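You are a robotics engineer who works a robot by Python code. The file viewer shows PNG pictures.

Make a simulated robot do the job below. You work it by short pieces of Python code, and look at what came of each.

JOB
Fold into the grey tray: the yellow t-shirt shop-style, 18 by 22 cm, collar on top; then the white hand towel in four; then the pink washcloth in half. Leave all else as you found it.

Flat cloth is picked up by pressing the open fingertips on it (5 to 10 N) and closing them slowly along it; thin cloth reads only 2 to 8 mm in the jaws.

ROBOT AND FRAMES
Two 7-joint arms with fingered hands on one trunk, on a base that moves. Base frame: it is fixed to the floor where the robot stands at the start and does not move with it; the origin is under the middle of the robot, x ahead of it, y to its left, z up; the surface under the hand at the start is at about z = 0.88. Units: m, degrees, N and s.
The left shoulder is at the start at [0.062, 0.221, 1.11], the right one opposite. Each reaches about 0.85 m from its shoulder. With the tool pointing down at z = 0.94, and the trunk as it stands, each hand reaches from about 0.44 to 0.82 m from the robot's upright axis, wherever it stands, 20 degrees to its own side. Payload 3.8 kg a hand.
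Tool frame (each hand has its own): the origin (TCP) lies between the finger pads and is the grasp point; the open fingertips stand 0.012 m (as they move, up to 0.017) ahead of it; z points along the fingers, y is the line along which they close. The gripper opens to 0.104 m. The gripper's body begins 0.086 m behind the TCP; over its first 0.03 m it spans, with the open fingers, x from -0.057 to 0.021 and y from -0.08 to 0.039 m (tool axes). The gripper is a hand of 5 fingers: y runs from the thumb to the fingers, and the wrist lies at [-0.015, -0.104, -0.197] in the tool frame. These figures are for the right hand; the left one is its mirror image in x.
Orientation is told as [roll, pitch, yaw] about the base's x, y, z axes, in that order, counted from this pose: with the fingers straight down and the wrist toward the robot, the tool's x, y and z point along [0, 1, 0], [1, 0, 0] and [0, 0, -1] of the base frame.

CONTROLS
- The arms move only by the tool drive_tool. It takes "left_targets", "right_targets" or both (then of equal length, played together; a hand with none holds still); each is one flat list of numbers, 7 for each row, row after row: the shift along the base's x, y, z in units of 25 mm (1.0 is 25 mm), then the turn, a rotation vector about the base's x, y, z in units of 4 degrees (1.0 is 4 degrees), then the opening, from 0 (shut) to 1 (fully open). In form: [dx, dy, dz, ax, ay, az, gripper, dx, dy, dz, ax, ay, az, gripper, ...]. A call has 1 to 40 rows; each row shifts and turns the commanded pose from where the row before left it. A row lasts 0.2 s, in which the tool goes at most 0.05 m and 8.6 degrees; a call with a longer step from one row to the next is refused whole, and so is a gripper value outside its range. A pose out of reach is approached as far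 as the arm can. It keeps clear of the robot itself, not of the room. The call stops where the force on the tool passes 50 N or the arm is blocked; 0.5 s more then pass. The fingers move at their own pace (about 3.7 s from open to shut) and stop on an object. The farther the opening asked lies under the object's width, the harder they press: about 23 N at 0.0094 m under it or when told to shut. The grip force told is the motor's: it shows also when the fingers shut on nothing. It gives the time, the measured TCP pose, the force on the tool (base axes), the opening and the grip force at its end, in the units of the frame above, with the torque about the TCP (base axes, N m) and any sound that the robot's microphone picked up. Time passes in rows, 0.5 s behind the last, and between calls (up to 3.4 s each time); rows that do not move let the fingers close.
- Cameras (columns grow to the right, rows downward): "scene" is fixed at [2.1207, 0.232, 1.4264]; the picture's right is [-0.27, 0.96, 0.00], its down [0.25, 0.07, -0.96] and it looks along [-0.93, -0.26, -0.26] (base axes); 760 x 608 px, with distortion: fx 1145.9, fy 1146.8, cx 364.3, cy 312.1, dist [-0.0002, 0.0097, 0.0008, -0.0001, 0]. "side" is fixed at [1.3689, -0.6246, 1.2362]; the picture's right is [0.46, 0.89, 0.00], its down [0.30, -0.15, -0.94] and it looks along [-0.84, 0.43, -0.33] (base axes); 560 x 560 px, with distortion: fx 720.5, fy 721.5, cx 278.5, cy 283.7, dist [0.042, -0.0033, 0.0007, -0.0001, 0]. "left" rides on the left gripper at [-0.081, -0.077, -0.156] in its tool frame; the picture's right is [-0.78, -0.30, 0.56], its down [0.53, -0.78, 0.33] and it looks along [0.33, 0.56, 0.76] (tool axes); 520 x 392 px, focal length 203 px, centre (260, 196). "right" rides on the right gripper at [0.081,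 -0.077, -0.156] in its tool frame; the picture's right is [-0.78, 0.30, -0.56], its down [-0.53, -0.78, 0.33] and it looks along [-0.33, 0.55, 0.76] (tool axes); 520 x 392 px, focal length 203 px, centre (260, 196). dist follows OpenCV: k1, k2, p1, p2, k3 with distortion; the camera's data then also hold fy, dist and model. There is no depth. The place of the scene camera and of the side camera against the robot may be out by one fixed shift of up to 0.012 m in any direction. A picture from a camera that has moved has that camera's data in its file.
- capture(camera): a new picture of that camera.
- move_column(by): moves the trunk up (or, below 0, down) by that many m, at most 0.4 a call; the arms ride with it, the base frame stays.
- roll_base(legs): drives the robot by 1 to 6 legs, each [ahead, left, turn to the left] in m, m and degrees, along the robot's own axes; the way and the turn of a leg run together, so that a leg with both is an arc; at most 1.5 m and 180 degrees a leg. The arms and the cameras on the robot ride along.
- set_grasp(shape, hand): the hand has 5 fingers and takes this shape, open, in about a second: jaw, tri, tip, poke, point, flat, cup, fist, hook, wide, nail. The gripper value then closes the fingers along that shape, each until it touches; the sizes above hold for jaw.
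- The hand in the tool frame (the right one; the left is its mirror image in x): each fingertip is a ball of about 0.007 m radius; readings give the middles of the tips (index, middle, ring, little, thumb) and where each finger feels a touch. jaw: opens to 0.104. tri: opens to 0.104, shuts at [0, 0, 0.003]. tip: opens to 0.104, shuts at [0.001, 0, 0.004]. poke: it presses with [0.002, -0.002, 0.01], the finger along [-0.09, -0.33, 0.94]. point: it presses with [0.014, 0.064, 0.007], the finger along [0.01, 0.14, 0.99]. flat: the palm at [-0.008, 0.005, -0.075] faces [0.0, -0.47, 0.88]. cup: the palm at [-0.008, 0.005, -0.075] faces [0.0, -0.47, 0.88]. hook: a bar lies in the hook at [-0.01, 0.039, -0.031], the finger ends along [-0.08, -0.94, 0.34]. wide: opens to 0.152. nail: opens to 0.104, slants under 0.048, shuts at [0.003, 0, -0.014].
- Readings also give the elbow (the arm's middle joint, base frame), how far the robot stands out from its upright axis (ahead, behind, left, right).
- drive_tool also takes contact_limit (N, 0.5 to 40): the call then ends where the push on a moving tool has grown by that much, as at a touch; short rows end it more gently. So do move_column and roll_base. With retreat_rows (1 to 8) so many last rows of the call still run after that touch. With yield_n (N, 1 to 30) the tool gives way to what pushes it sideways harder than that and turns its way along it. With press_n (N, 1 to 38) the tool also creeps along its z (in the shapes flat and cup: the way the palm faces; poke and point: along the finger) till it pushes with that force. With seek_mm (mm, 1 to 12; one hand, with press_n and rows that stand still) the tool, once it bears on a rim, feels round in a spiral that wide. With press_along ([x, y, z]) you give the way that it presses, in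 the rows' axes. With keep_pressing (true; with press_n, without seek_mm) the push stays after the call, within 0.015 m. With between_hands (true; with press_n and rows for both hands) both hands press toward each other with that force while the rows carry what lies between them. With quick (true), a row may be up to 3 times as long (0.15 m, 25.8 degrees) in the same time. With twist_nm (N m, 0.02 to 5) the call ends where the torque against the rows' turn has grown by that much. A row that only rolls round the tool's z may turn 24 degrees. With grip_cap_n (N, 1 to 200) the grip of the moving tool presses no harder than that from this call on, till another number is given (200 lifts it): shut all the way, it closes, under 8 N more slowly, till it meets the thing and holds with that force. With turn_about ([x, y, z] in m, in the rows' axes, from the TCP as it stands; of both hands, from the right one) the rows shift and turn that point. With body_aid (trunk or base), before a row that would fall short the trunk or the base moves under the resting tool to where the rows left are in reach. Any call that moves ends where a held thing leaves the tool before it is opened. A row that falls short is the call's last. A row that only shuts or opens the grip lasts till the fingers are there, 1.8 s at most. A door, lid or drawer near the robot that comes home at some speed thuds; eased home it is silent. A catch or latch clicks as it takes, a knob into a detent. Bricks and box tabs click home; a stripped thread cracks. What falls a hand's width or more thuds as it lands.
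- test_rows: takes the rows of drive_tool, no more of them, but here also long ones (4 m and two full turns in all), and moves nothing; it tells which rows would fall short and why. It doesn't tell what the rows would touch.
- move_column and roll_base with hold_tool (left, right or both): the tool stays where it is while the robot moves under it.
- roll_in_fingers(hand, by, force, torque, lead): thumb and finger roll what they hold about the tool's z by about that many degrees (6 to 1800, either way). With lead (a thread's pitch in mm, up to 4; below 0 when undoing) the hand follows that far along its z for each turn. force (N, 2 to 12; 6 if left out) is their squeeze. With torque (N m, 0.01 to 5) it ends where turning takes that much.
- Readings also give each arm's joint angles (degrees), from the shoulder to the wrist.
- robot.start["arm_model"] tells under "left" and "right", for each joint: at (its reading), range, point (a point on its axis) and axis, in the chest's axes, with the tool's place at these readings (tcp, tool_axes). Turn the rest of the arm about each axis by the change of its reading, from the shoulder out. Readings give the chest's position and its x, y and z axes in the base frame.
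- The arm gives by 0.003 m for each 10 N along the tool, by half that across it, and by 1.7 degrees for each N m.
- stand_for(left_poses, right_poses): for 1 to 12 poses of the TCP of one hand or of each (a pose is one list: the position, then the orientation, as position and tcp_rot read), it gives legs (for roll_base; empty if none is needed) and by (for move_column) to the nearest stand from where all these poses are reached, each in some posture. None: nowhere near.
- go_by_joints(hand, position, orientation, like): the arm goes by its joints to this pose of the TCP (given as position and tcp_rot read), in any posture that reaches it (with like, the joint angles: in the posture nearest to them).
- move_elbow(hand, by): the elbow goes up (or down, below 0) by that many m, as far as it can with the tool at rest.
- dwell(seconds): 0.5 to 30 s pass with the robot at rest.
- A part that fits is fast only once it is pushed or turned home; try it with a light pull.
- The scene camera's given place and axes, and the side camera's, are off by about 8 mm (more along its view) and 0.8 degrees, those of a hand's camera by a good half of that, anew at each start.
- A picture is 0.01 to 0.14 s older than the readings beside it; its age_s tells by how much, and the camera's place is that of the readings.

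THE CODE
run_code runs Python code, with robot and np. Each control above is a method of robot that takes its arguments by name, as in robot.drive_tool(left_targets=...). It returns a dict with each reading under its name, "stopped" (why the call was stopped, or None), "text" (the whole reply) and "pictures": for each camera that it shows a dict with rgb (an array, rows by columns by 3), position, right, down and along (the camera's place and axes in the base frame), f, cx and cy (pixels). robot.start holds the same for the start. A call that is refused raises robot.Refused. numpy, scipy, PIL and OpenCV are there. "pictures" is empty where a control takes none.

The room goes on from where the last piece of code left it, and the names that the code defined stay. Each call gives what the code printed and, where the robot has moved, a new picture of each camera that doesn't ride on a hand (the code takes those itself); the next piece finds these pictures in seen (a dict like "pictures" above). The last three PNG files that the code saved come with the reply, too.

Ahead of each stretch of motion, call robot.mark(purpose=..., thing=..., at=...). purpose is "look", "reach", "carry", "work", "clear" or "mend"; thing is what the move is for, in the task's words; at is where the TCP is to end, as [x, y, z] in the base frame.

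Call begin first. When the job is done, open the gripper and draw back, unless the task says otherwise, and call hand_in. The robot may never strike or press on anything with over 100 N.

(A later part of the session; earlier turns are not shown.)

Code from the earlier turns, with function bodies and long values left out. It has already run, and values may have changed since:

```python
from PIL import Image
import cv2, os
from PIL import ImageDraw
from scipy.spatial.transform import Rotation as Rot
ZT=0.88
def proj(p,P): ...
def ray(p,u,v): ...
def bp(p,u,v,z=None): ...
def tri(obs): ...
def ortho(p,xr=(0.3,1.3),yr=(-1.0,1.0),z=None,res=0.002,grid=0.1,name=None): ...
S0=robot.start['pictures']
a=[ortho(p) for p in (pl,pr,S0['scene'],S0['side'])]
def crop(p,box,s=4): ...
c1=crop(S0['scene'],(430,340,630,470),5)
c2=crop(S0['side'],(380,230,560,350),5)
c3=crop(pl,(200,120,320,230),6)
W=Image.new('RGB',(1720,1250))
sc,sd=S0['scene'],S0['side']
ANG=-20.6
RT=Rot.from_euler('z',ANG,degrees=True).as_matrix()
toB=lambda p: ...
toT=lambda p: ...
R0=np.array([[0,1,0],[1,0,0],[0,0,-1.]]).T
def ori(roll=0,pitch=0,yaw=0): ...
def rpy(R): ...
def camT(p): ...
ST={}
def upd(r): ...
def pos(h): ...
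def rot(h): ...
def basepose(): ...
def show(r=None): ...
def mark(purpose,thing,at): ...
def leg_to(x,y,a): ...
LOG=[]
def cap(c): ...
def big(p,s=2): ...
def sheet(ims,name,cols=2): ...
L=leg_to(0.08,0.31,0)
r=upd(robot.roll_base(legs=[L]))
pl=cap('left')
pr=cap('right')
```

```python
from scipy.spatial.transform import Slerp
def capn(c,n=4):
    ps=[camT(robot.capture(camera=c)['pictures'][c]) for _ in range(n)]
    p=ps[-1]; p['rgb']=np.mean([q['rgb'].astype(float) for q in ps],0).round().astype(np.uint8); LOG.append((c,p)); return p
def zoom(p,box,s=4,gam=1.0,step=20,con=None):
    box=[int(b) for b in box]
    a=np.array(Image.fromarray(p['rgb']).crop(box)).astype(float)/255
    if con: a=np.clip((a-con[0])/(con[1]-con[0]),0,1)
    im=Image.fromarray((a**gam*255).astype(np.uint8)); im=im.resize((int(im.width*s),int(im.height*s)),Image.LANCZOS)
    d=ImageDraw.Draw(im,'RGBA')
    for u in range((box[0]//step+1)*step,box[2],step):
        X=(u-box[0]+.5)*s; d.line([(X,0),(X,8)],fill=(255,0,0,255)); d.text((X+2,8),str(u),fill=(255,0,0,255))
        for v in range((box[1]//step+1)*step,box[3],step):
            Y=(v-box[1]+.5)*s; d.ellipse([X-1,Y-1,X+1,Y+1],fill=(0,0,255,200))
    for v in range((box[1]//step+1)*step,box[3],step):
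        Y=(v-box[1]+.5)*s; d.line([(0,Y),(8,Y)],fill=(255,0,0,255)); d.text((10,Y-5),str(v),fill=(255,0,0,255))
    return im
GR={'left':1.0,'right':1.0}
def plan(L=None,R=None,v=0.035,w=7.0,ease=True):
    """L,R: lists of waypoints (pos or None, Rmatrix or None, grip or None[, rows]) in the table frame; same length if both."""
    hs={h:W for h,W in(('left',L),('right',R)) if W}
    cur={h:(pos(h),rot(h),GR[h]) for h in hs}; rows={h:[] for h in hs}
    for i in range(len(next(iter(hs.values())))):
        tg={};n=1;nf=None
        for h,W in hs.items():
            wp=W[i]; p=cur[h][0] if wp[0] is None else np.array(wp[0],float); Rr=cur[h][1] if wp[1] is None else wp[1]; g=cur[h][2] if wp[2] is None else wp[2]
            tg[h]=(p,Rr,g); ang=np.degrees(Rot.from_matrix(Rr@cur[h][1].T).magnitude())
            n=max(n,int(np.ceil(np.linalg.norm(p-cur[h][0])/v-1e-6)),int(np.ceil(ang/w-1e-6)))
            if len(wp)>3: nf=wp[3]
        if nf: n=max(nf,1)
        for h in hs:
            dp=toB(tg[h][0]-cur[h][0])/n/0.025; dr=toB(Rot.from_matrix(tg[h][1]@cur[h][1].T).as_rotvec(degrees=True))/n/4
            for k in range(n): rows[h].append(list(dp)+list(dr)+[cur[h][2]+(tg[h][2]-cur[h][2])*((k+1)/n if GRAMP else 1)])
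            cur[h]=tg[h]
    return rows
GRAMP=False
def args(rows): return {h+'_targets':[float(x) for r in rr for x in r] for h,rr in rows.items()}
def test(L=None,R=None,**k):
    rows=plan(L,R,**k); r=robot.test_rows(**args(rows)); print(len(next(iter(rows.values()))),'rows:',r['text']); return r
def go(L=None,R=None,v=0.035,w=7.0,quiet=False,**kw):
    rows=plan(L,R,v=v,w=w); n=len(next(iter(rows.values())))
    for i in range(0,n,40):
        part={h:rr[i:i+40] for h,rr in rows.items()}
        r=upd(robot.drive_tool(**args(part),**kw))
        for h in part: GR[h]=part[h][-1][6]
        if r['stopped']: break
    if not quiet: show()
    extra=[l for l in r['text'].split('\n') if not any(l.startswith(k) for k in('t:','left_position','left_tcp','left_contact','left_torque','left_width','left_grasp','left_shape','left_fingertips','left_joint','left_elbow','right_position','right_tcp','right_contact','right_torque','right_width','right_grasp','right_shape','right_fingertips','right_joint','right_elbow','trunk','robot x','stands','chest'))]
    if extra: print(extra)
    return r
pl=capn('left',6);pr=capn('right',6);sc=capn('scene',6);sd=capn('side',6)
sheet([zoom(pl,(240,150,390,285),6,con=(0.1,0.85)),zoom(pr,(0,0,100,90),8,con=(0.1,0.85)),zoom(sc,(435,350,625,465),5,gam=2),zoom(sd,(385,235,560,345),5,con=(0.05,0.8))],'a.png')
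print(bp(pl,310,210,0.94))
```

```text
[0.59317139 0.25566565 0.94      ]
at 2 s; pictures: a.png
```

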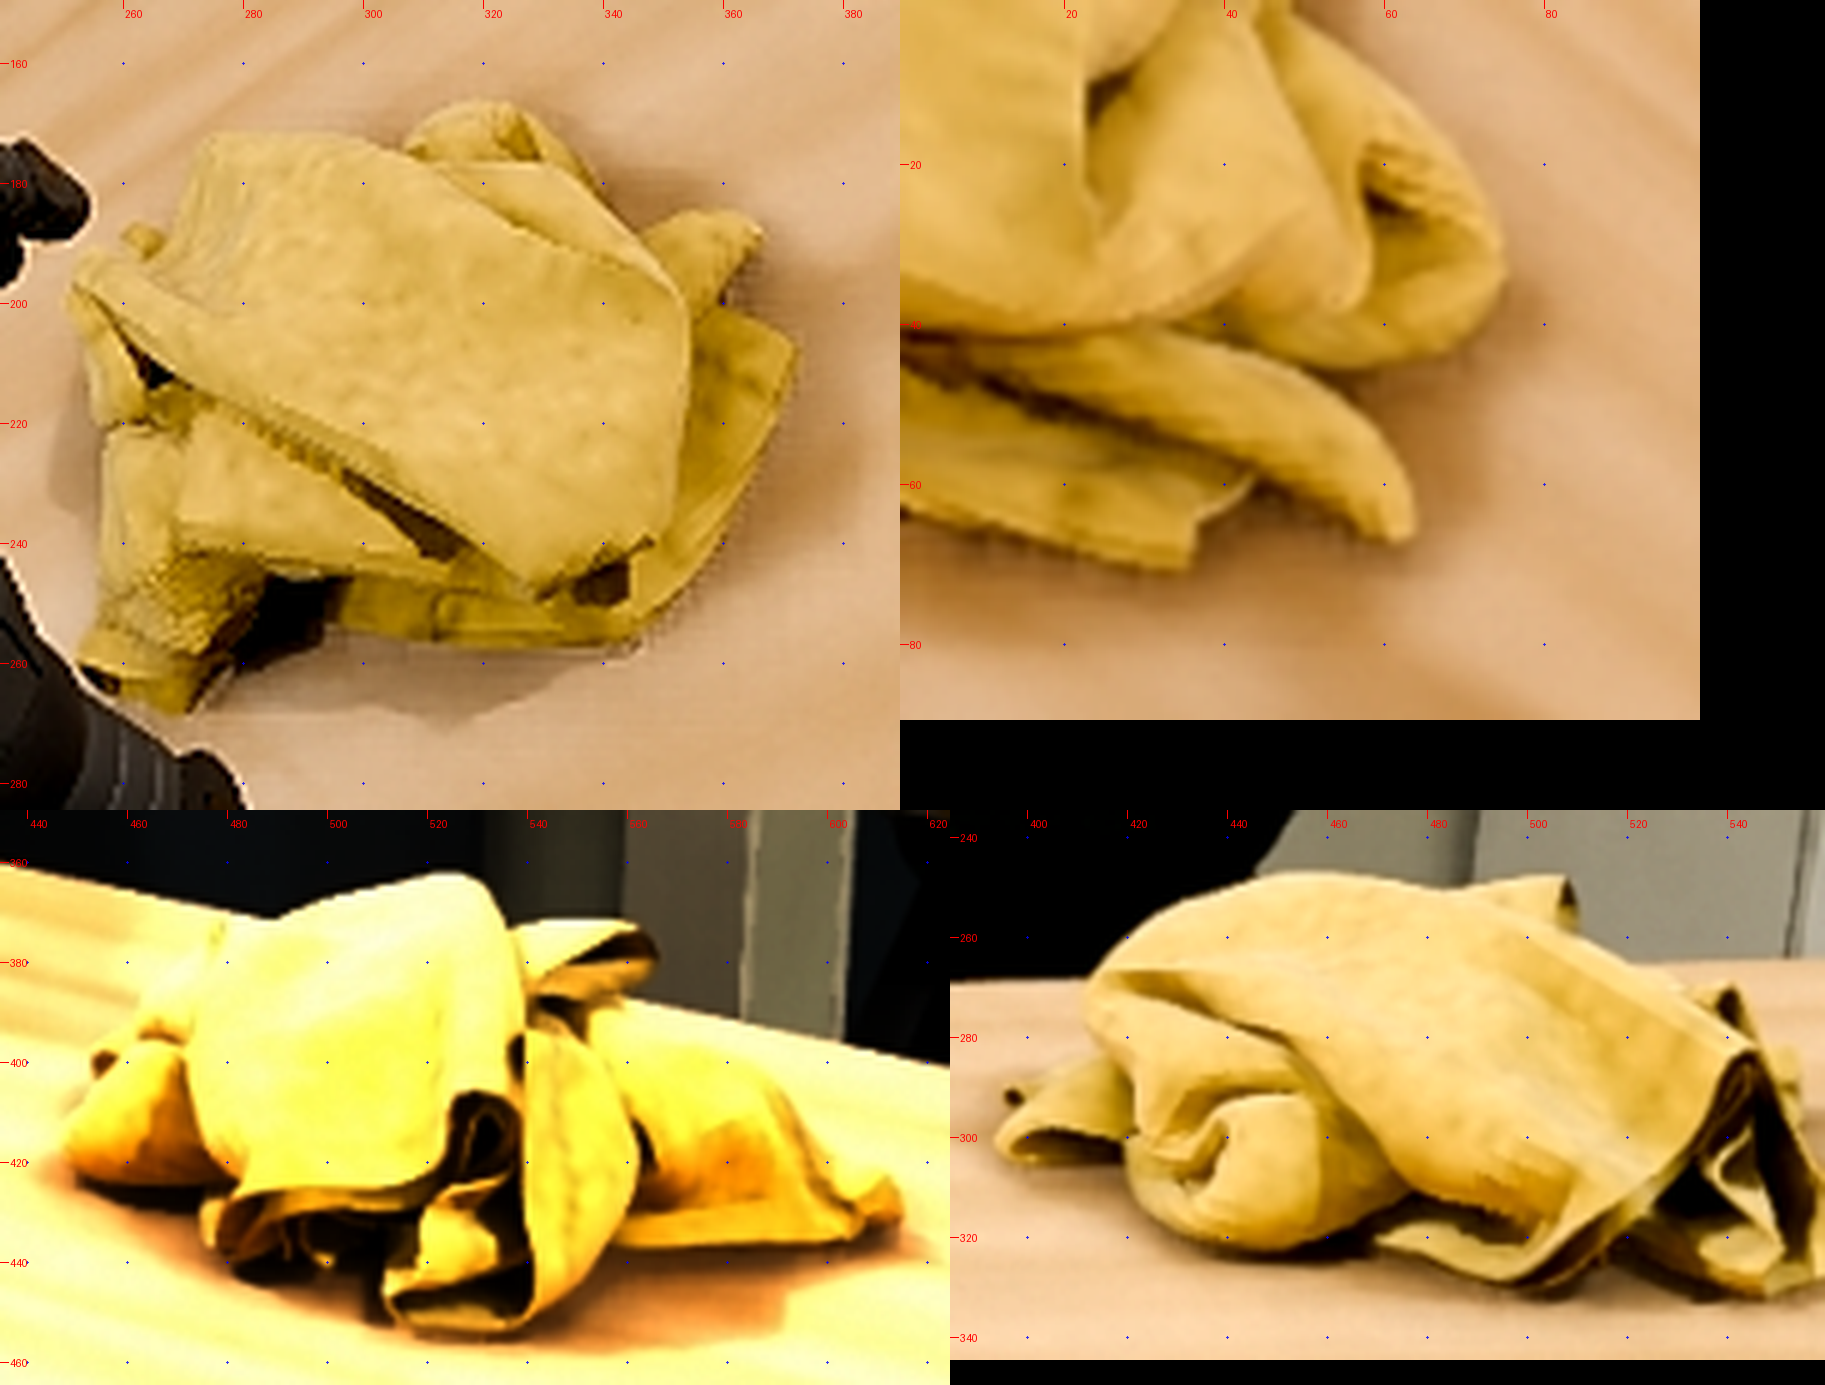

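```python
np.set_printoptions(precision=4,suppress=True,linewidth=160)
print('ridge hem end',tri([(sc,530,406),(sd,543,283),(pl,253,192)]))
print('hem right',tri([(sc,478,434),(sd,498,328),(pl,273,173)]))
print('loop',tri([(sc,561,372),(sd,507,248),(pl,269,238)]))
print('ridge near end',tri([(sc,527,363),(sd,455,247),(pl,325,240)]))
print('left corner',tri([(sc,613,428),(pl,254,262)]))
print('right tip',tri([(pr,63,66),(sd,394,301),(pl,366,189)]))
print('hem low',tri([(sc,511,447),(sd,535,322),(pl,262,188)]))
ortho(pl,(0.45,0.8),(0.1,0.5),z=0.92,res=0.0005,grid=0.05,name='a.png')
```

```text
ridge hem end (array([0.6887, 0.3308, 0.9354]), [0.0036162743245071105, 0.0028175043381729807, 0.005747964124219729])
hem right (array([0.723 , 0.2765, 0.896 ]), [0.0031876028778340306, 0.0169033387506797, 0.019126674342914117])
loop (array([0.5856, 0.3241, 0.9509]), [0.006685639950285979, 0.0006651202735612201, 0.007070612767315241])
ridge near end (array([0.5492, 0.2562, 0.9412]), [0.00863278727599197, 0.007290183376164382, 0.006288171689222393])
left corner (array([0.5858, 0.4007, 0.8908]), [0.005842994729145817, 0.005842994729145878])
right tip (array([0.5984, 0.1694, 0.8857]), [0.0035365369207976823, 0.005341064014016764, 0.0023944843426338615])
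hem low (array([0.7145, 0.321 , 0.8914]), [0.007079147896164392, 0.009578811642439086, 0.012248437563247094])
at 2 s; pictures: a.png
```

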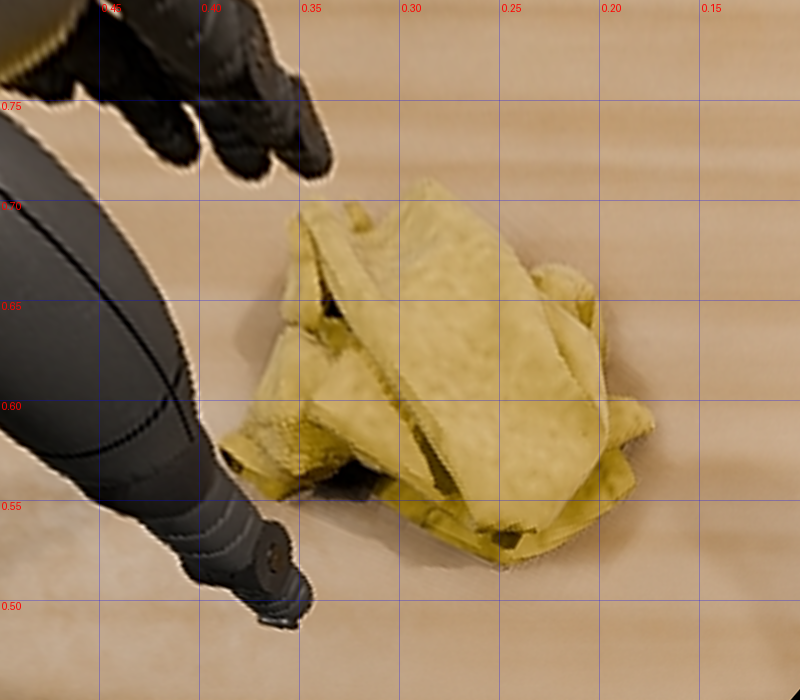

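```python
Rg=ori(0,0,-63)
test(L=[([0.667,0.321,0.99],Rg,0.45),([0.667,0.321,0.915],Rg,0.45)])
mark('reach','yellow t-shirt',[0.667,0.321,0.985])
go(L=[([0.667,0.321,0.985],Rg,0.42)])
pl=capn('left');sc=capn('scene');sd=capn('side')
sheet([zoom(pl,(160,80,460,360),3.5,con=(0.05,0.9)),zoom(sc,(435,250,635,465),4,gam=2),zoom(sd,(385,150,560,345),4,con=(0.05,0.8))],'a.png')
print(ST['left_fingertips'])
```

```text
12 rows: every row is in reach
left fingertips at the last pose, as now bent (base frame): [[0.739, 0.009, 0.912], [0.756, 0.01, 0.911], [0.773, 0.011, 0.915], [0.787, 0.015, 0.934], [0.732, 0.126, 0.913]]
t 4.7 stopped None base [ 0.084  0.308 -0.4  ] chest [0.107 0.31  1.118]
left [0.6671 0.3228 0.9844] [ -0.3  -0.2 -63.2] F [-0.1 -0.3  0.4] w 0.0434 g 0.0 q [98.1, 31.6, -75.2, 83.6, 94.1, -66.8, -11.9] elb [0.41 0.66 1.11]
right [ 0.4229 -0.1503  1.084 ] [-0.1 -0.4 -0.8] F [0. 0. 0.] w 0.1036 g 0.0 q [67.8, 134.5, -42.3, 122.9, 121.3, -58.4, -0.3] elb [-0.01 -0.13  1.23]
["left joints allow a turn about the tool's z of: [70.0, -160.0]"]
[[-0.006, 0.0289, 0.0041], [0.0118, 0.0293, 0.0038], [0.0273, 0.0297, 0.0007], [0.0428, 0.0322, -0.0123], [0.0012, -0.0291, 0.0028]]
at 5 s; pictures: scene, side, a.png
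```

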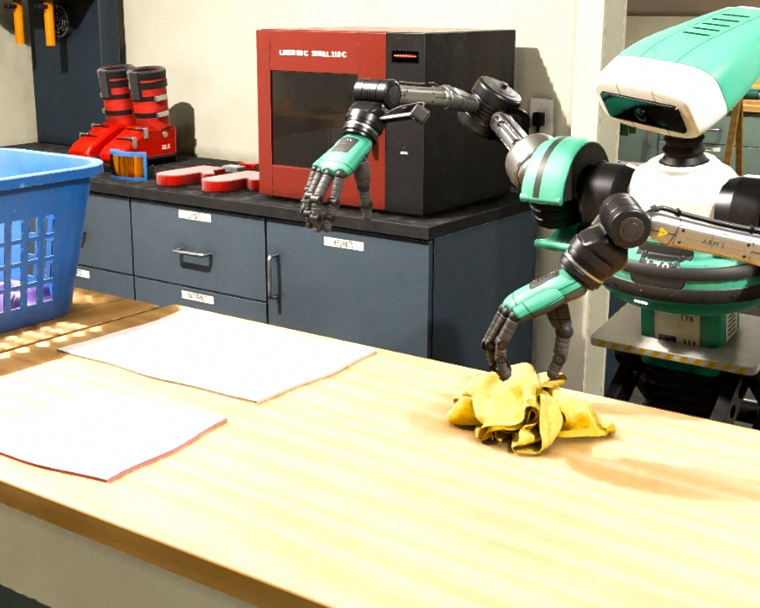

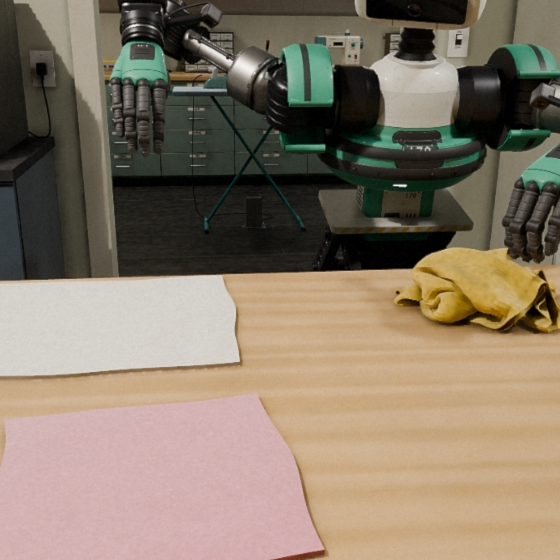

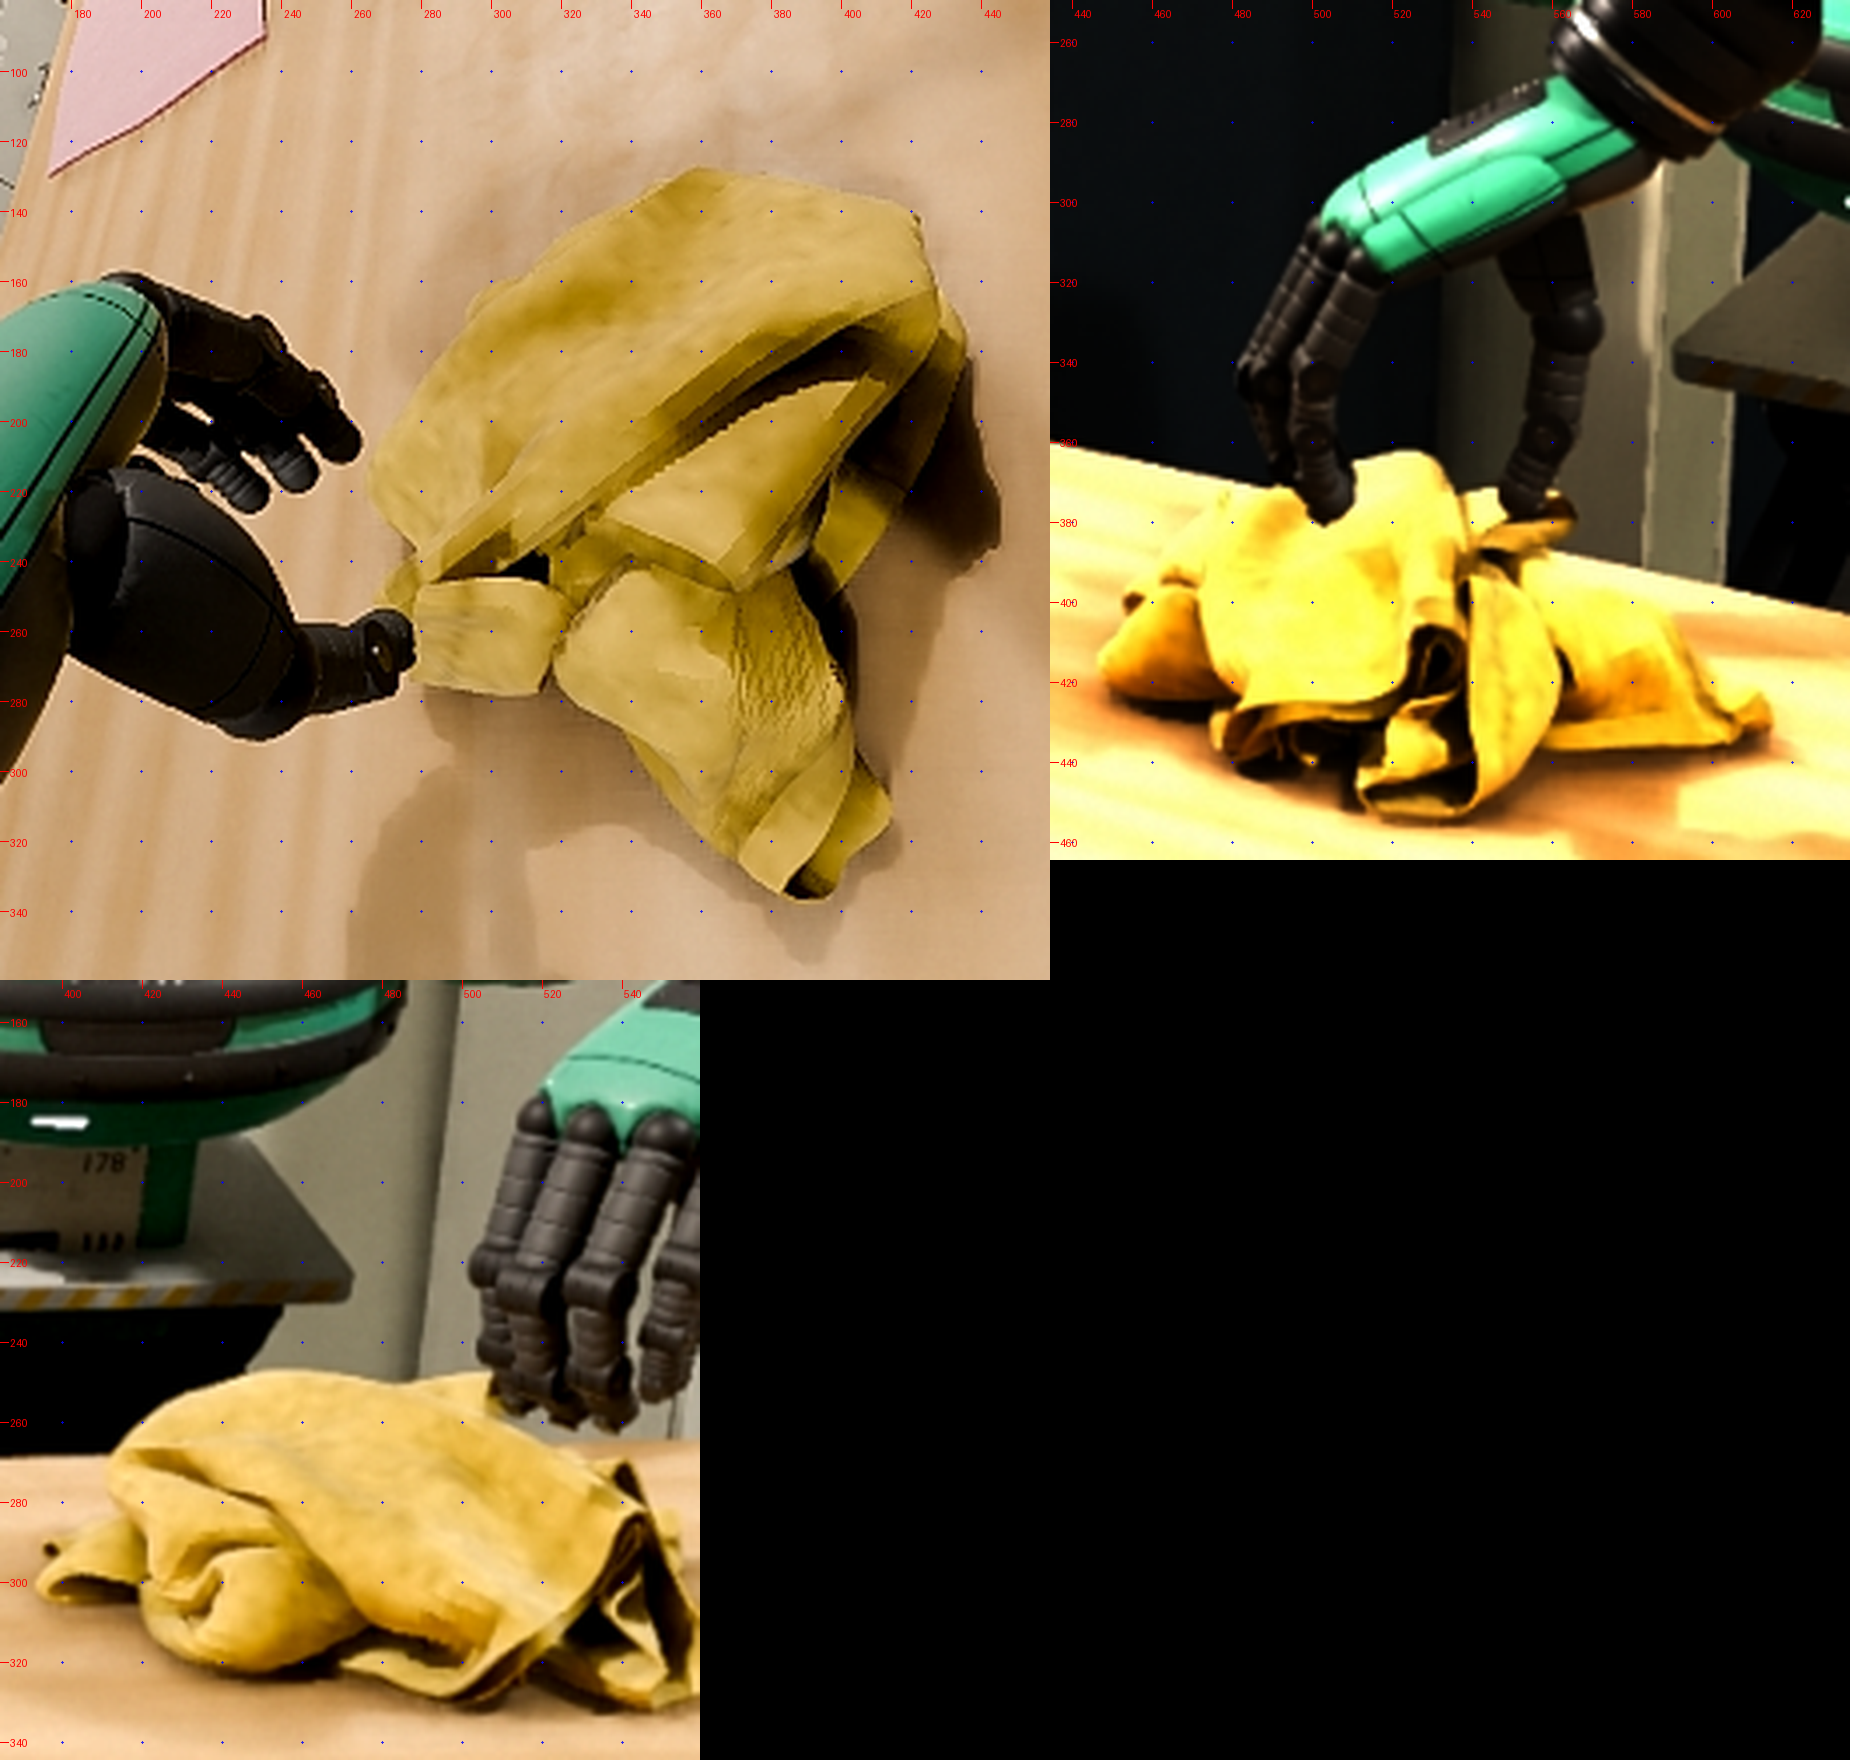

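```python
def tips(h): return pos(h)+np.array(ST[h+'_fingertips'])@rot(h).T
def dots(im,p,P,box,s,col=(0,255,255)):
    d=ImageDraw.Draw(im)
    for u,v in np.atleast_2d(proj(p,P)):
        X=(u-box[0]+.5)*s;Y=(v-box[1]+.5)*s; d.ellipse([X-3,Y-3,X+3,Y+3],outline=col,width=2)
    return im
def zd(p,box,s,P,**k): return dots(zoom(p,box,s,**k),p,P,box,s)
pl1=[p for c,p in LOG if c=='left'][-2]
print(tri([(pl1,253,192),(pl,279,243)]), tri([(pl1,269,238),(pl,370,247)]), tri([(pl1,330,249),(pl,424,165)]))
T=np.vstack([tips('left'),tips('right')])
sheet([zd(sc,(470,320,590,400),7,T,gam=0.6),zd(sc,(290,170,390,245),7,T,gam=0.6),zd(sd,(480,200,560,275),7,T,gam=0.6),zd(sd,(100,100,180,170),7,T,gam=0.6),zd(pl,(200,170,310,290),5,T,gam=0.5)],'a.png')
```

```text
(array([0.6648, 0.3254, 0.9607]), [0.003410985982951072, 0.0034109859829509447]) (array([0.5812, 0.3289, 0.9551]), [0.00011663744856163024, 0.00011663744856179204]) (array([0.533 , 0.2565, 0.9354]), [0.00262993487622198, 0.002629934876222052])
at 5 s; pictures: a.png
```

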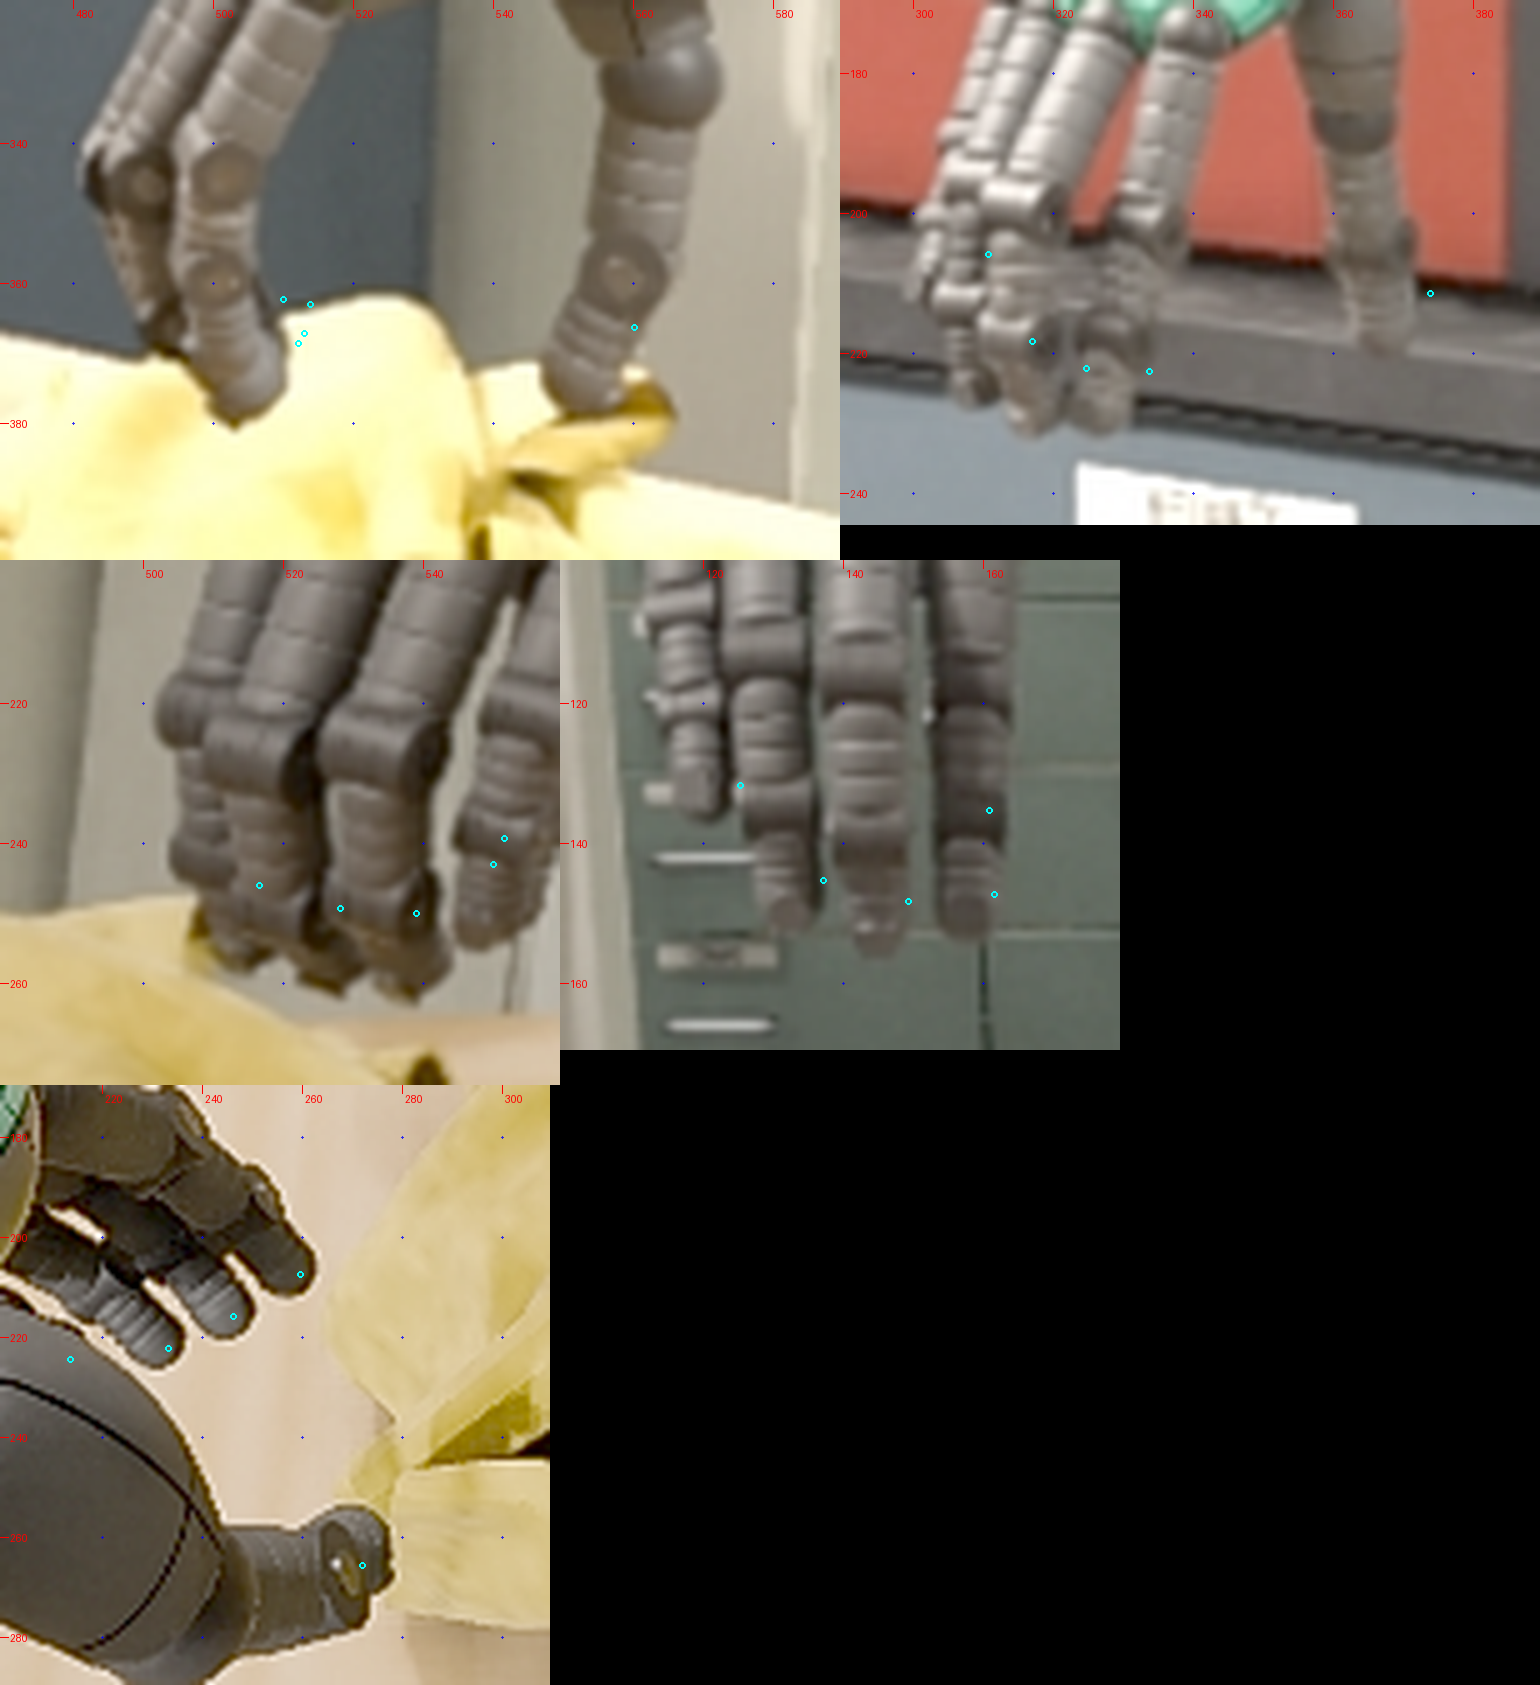

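```python
OFF={'scene':(-7.5,6.5),'side':(-4.2,4.5),'left':(-1,-0.8),'right':(0,0)}
def capn(c,n=3):
    ps=[camT(robot.capture(camera=c)['pictures'][c]) for _ in range(n)]
    p=ps[-1]; p['rgb']=np.mean([q['rgb'].astype(float) for q in ps],0).round().astype(np.uint8)
    p['cx']+=OFF[c][0];p['cy']+=OFF[c][1]; LOG.append((c,p)); return p
pl=capn('left');sc=capn('scene');sd=capn('side')
print('ridge hem end',tri([(sc,530,406),(sd,543,283),(pl,279,243)]),tri([(sc,530,406),(sd,543,283)]))
print('loop',tri([(sc,561,372),(sd,507,248),(pl,370,247)]))
print('2nd fold',tri([(sc,540,394),(sd,541,270),(pl,305,245)]),tri([(sc,540,394),(sd,541,270)]))
print('hem right',tri([(sc,480,434),(sd,500,328)]))
X=tri([(sc,530,406),(sd,543,283)])[0]; print(proj(pl,X))
```

```text
ridge hem end (array([0.6762, 0.3304, 0.938 ]), [0.0012855866511141633, 0.007696531658028004, 0.007452707374057829]) (array([0.6843, 0.3345, 0.9408]), [0.0016007612902543761, 0.0016007612902544785])
loop (array([0.5823, 0.3286, 0.9573]), [0.0032749005249500373, 0.0023666916249938438, 0.0021935666407021407])
2nd fold (array([0.6474, 0.3343, 0.9458]), [0.004936191849092492, 0.013473596188930247, 0.011039458808583692]) (array([0.6669, 0.3388, 0.9525]), [0.0018328408334566506, 0.0018328408334568314])
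hem right (array([0.7043, 0.2748, 0.8935]), [0.004110266401152636, 0.004110266401152667])
[267.9306 252.1229]
at 5 s; pictures: none, as the robot has not moved
```

```python
mark('reach','yellow t-shirt',[0.667,0.317,0.922])
go(L=[([0.667,0.317,0.96],Rg,0.32,2),([0.667,0.317,0.922],Rg,0.32,3),(None,None,0.0,1),(None,None,0.0,2)])
pl=capn('left');sc=capn('scene');sd=capn('side')
sheet([zoom(pl,(160,80,460,360),3.5,con=(0.05,0.9)),zoom(sc,(435,300,635,465),4,gam=2)],'a.png')
print(ST['left_fingertips'])
```

```text
t 8.5 stopped None base [ 0.084  0.308 -0.4  ] chest [0.108 0.31  1.116]
left [0.6673 0.3173 0.9218] [  0.2   0.3 -63.1] F [-0.3 -0.   0.7] w 0.0 g 23.0 q [94.1, 31.8, -79.3, 84.9, 90.7, -60.6, -11.8] elb [0.41 0.66 1.08]
right [ 0.4231 -0.1503  1.0838] [-0.1 -0.3 -0.8] F [ 0.1  0.  -0.1] w 0.1036 g 0.0 q [68.0, 134.6, -42.0, 122.8, 121.6, -58.7, -0.4] elb [-0.01 -0.13  1.23]
['left_mean force: [-0.14, 0.01, 0.74]', 'right_mean force: [0.17, 0.07, -0.06]', "left joints allow a turn about the tool's z of: [70.0, -170.0]"]
[[-0.0067, 0.0032, 0.0041], [0.009, 0.0011, 0.0034], [0.0274, 0.0001, 0.0008], [0.0433, 0.0008, -0.0117], [-0.0003, -0.0089, 0.004]]
at 9 s; pictures: scene, side, a.png
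```

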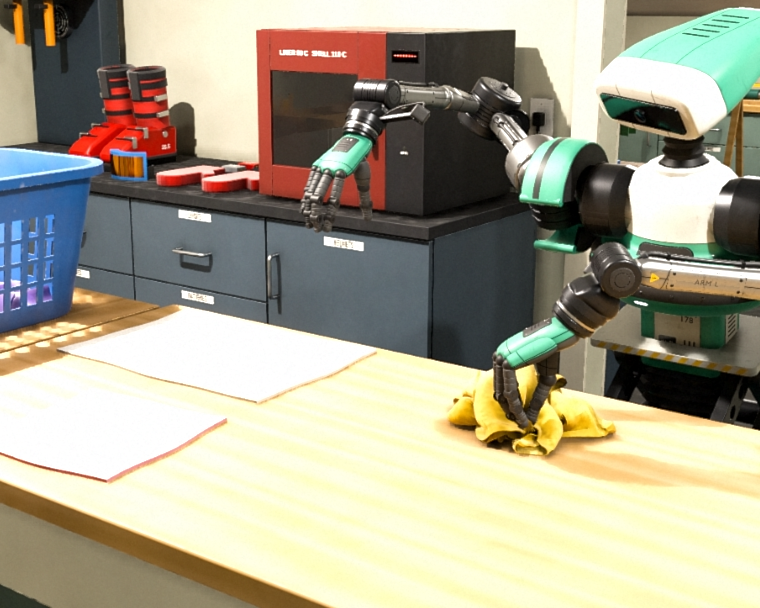

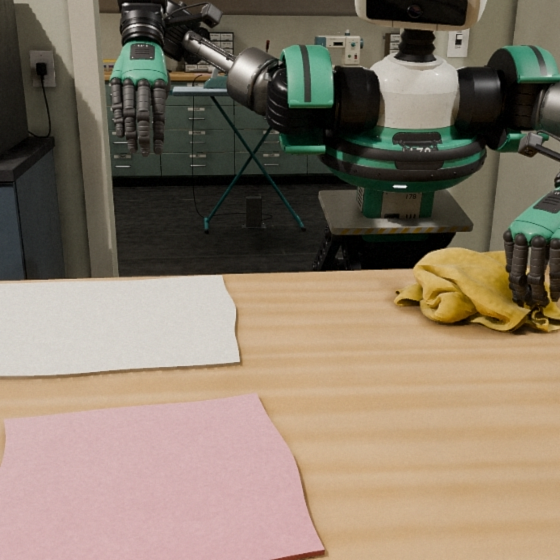

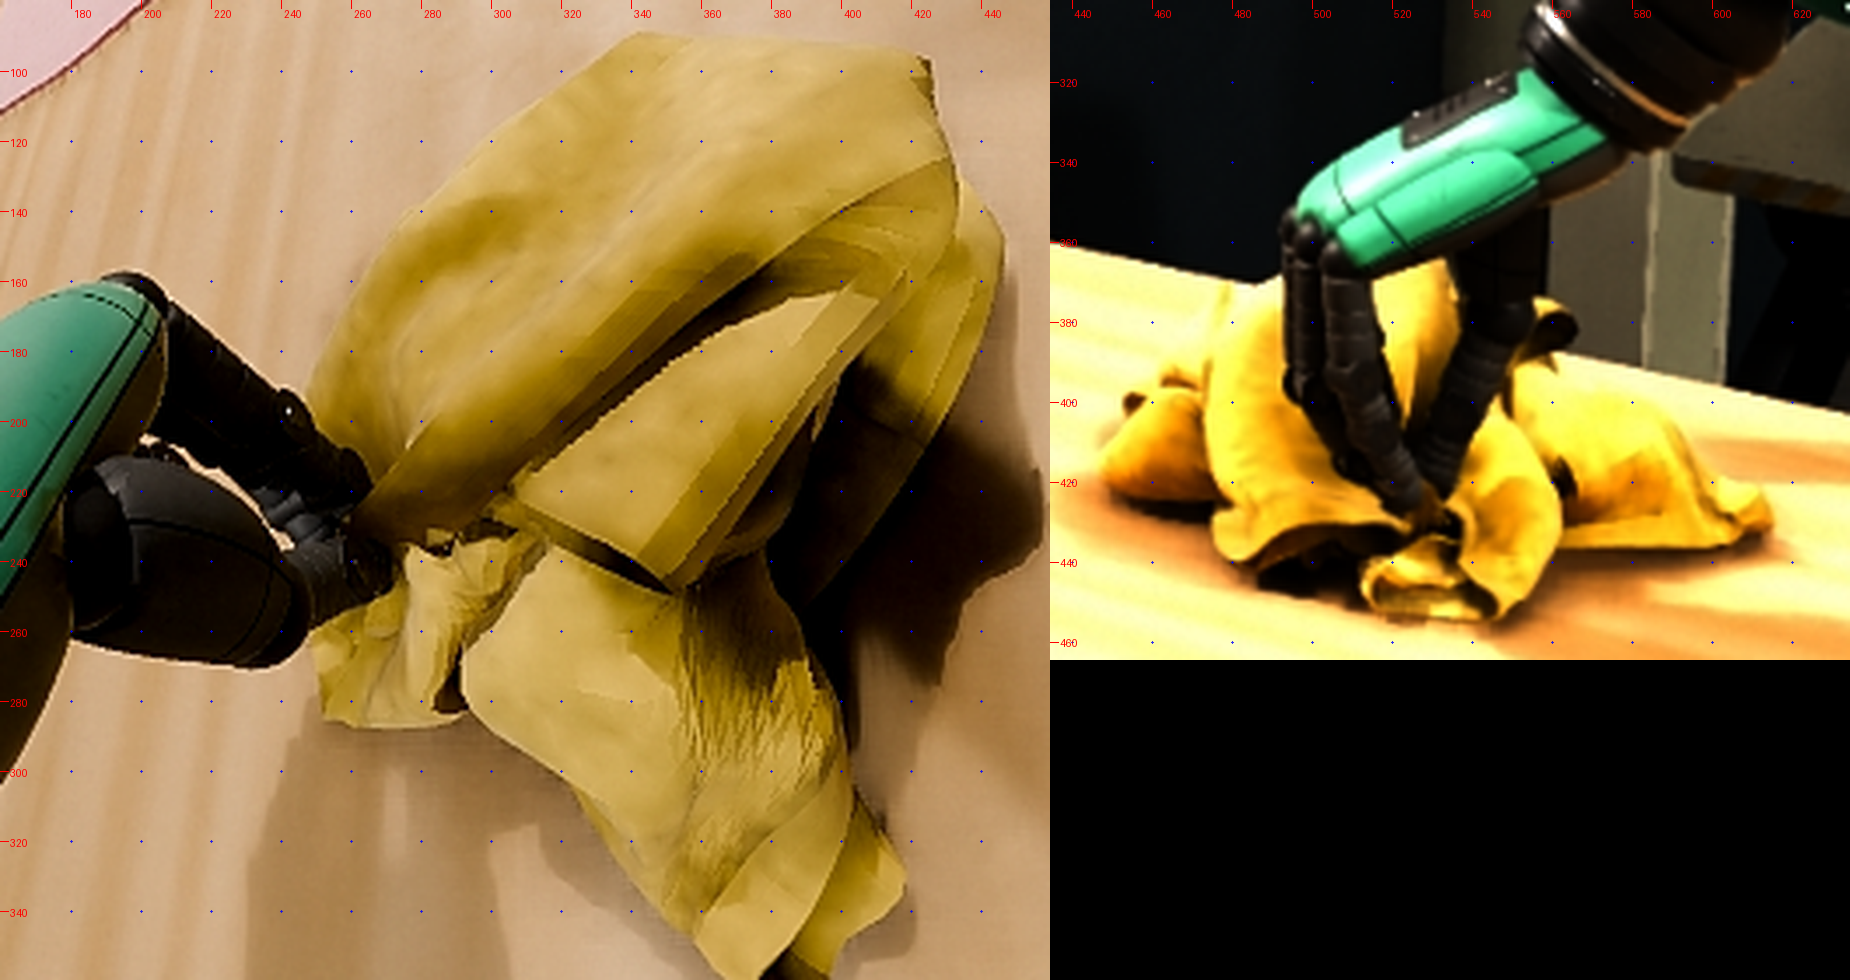

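```python
test(L=[([0.65,0.30,1.10],Rg,0),([0.60,0.26,1.38],ori(0,-35,-63),0)])
mark('work','yellow t-shirt',[0.65,0.30,1.10])
go(L=[([0.665,0.315,0.95],Rg,0,2),([0.65,0.30,1.10],Rg,0)],v=0.03)
pl=capn('left'); big(pl).save('l.png')
```

```text
15 rows: every row is in reach
left fingertips at the last pose, as now bent (base frame): [[0.646, 0.025, 1.379], [0.663, 0.03, 1.378], [0.68, 0.034, 1.379], [0.695, 0.043, 1.391], [0.652, 0.037, 1.372]]
t 10.6 stopped None base [ 0.084  0.308 -0.4  ] chest [0.107 0.31  1.118]
left [0.6506 0.2992 1.1001] [  0.2  -0.1 -62.6] F [-0.2 -0.2 -0.3] w 0.0 g 22.6 q [109.9, 25.6, -71.8, 78.0, 98.6, -76.6, -7.0] elb [0.42 0.63 1.17]
right [ 0.4231 -0.1506  1.0837] [-0.1 -0.3 -0.8] F [-0.1 -0.   0.2] w 0.1036 g 0.0 q [67.9, 134.6, -42.2, 122.9, 121.4, -58.5, -0.4] elb [-0.01 -0.13  1.23]
["left joints allow a turn about the tool's z of: [60.0, -140.0]"]
at 11 s; pictures: scene, side, l.png
```

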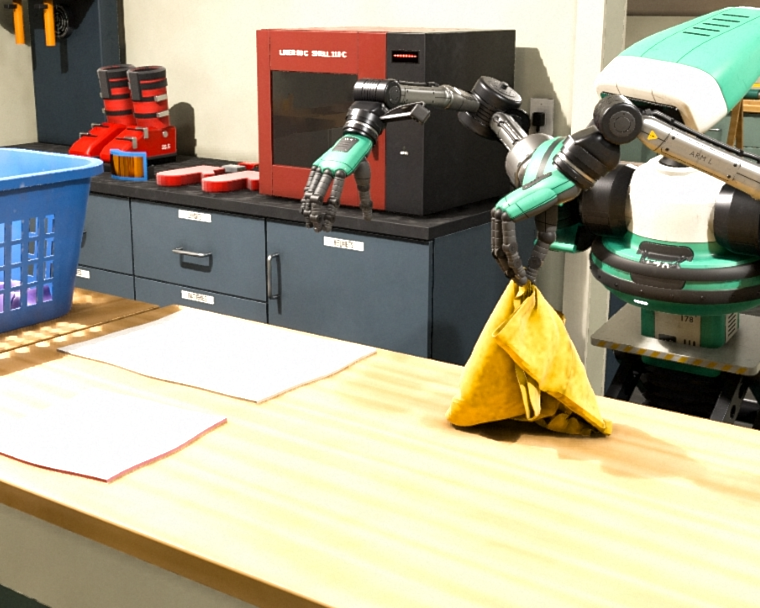

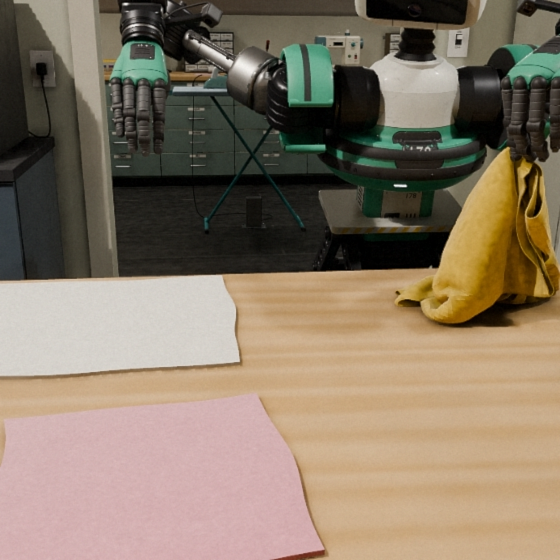

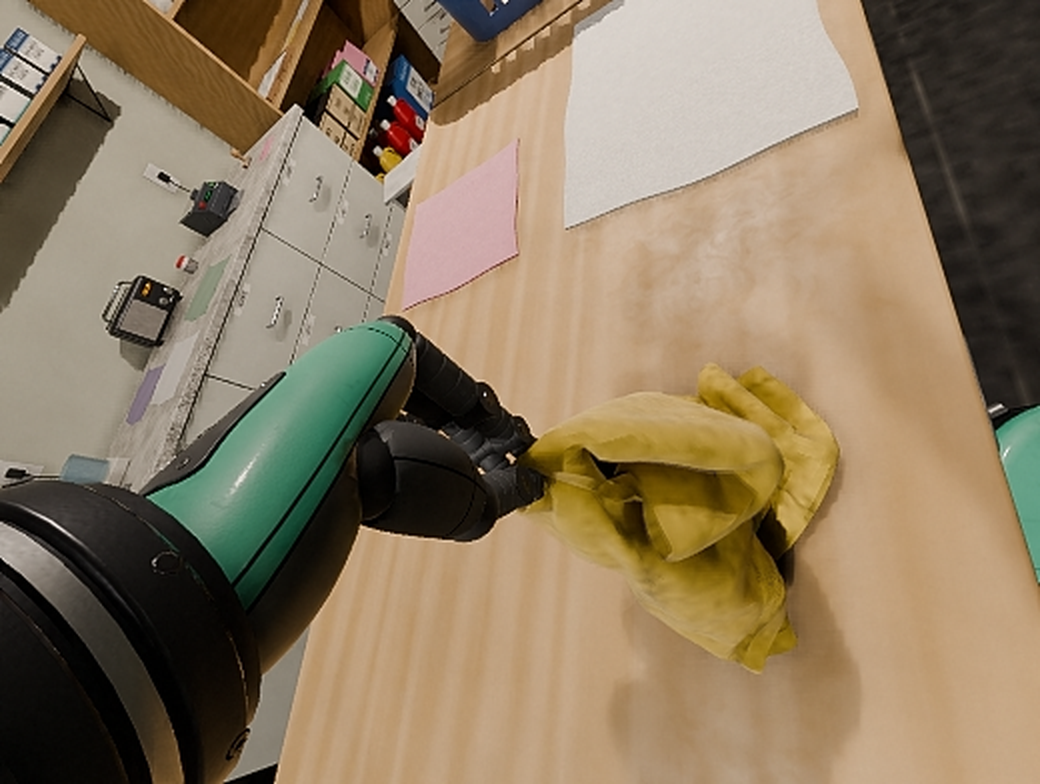

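```python
mark('work','yellow t-shirt',[0.62,0.24,1.38])
go(L=[([0.62,0.24,1.38],ori(0,-30,-63),0),(None,None,0,3)],v=0.035)
pl=capn('left');sc=capn('scene');sd=capn('side');pr=capn('right')
sheet([zoom(sc,(380,0,640,460),2.5,gam=1.6),zoom(sd,(360,0,560,345),3.3,con=(0.0,0.8)),big(pl,1.5)],'a.png',3)
```

```text
t 13.7 stopped None base [ 0.084  0.308 -0.4  ] chest [0.108 0.31  1.115]
left [0.6197 0.2398 1.3801] [ -0.2 -30.1 -63.2] F [-0.5 -1.7 -1.2] w 0.0 g 23.1 q [127.9, 14.9, -56.2, 58.7, 103.8, -70.7, -5.6] elb [0.4  0.58 1.25]
right [ 0.4229 -0.1505  1.0841] [-0.1 -0.3 -0.8] F [0.  0.  0.2] w 0.1036 g 0.0 q [68.1, 134.7, -41.9, 122.7, 121.7, -58.9, -0.5] elb [-0.01 -0.13  1.23]
['left_mean force: [-0.93, -1.16, -0.69]', 'right_mean force: [0.16, -0.05, 0.12]', "left joints allow a turn about the tool's z of: [30.0, -100.0]"]
at 15 s; pictures: scene, side
```

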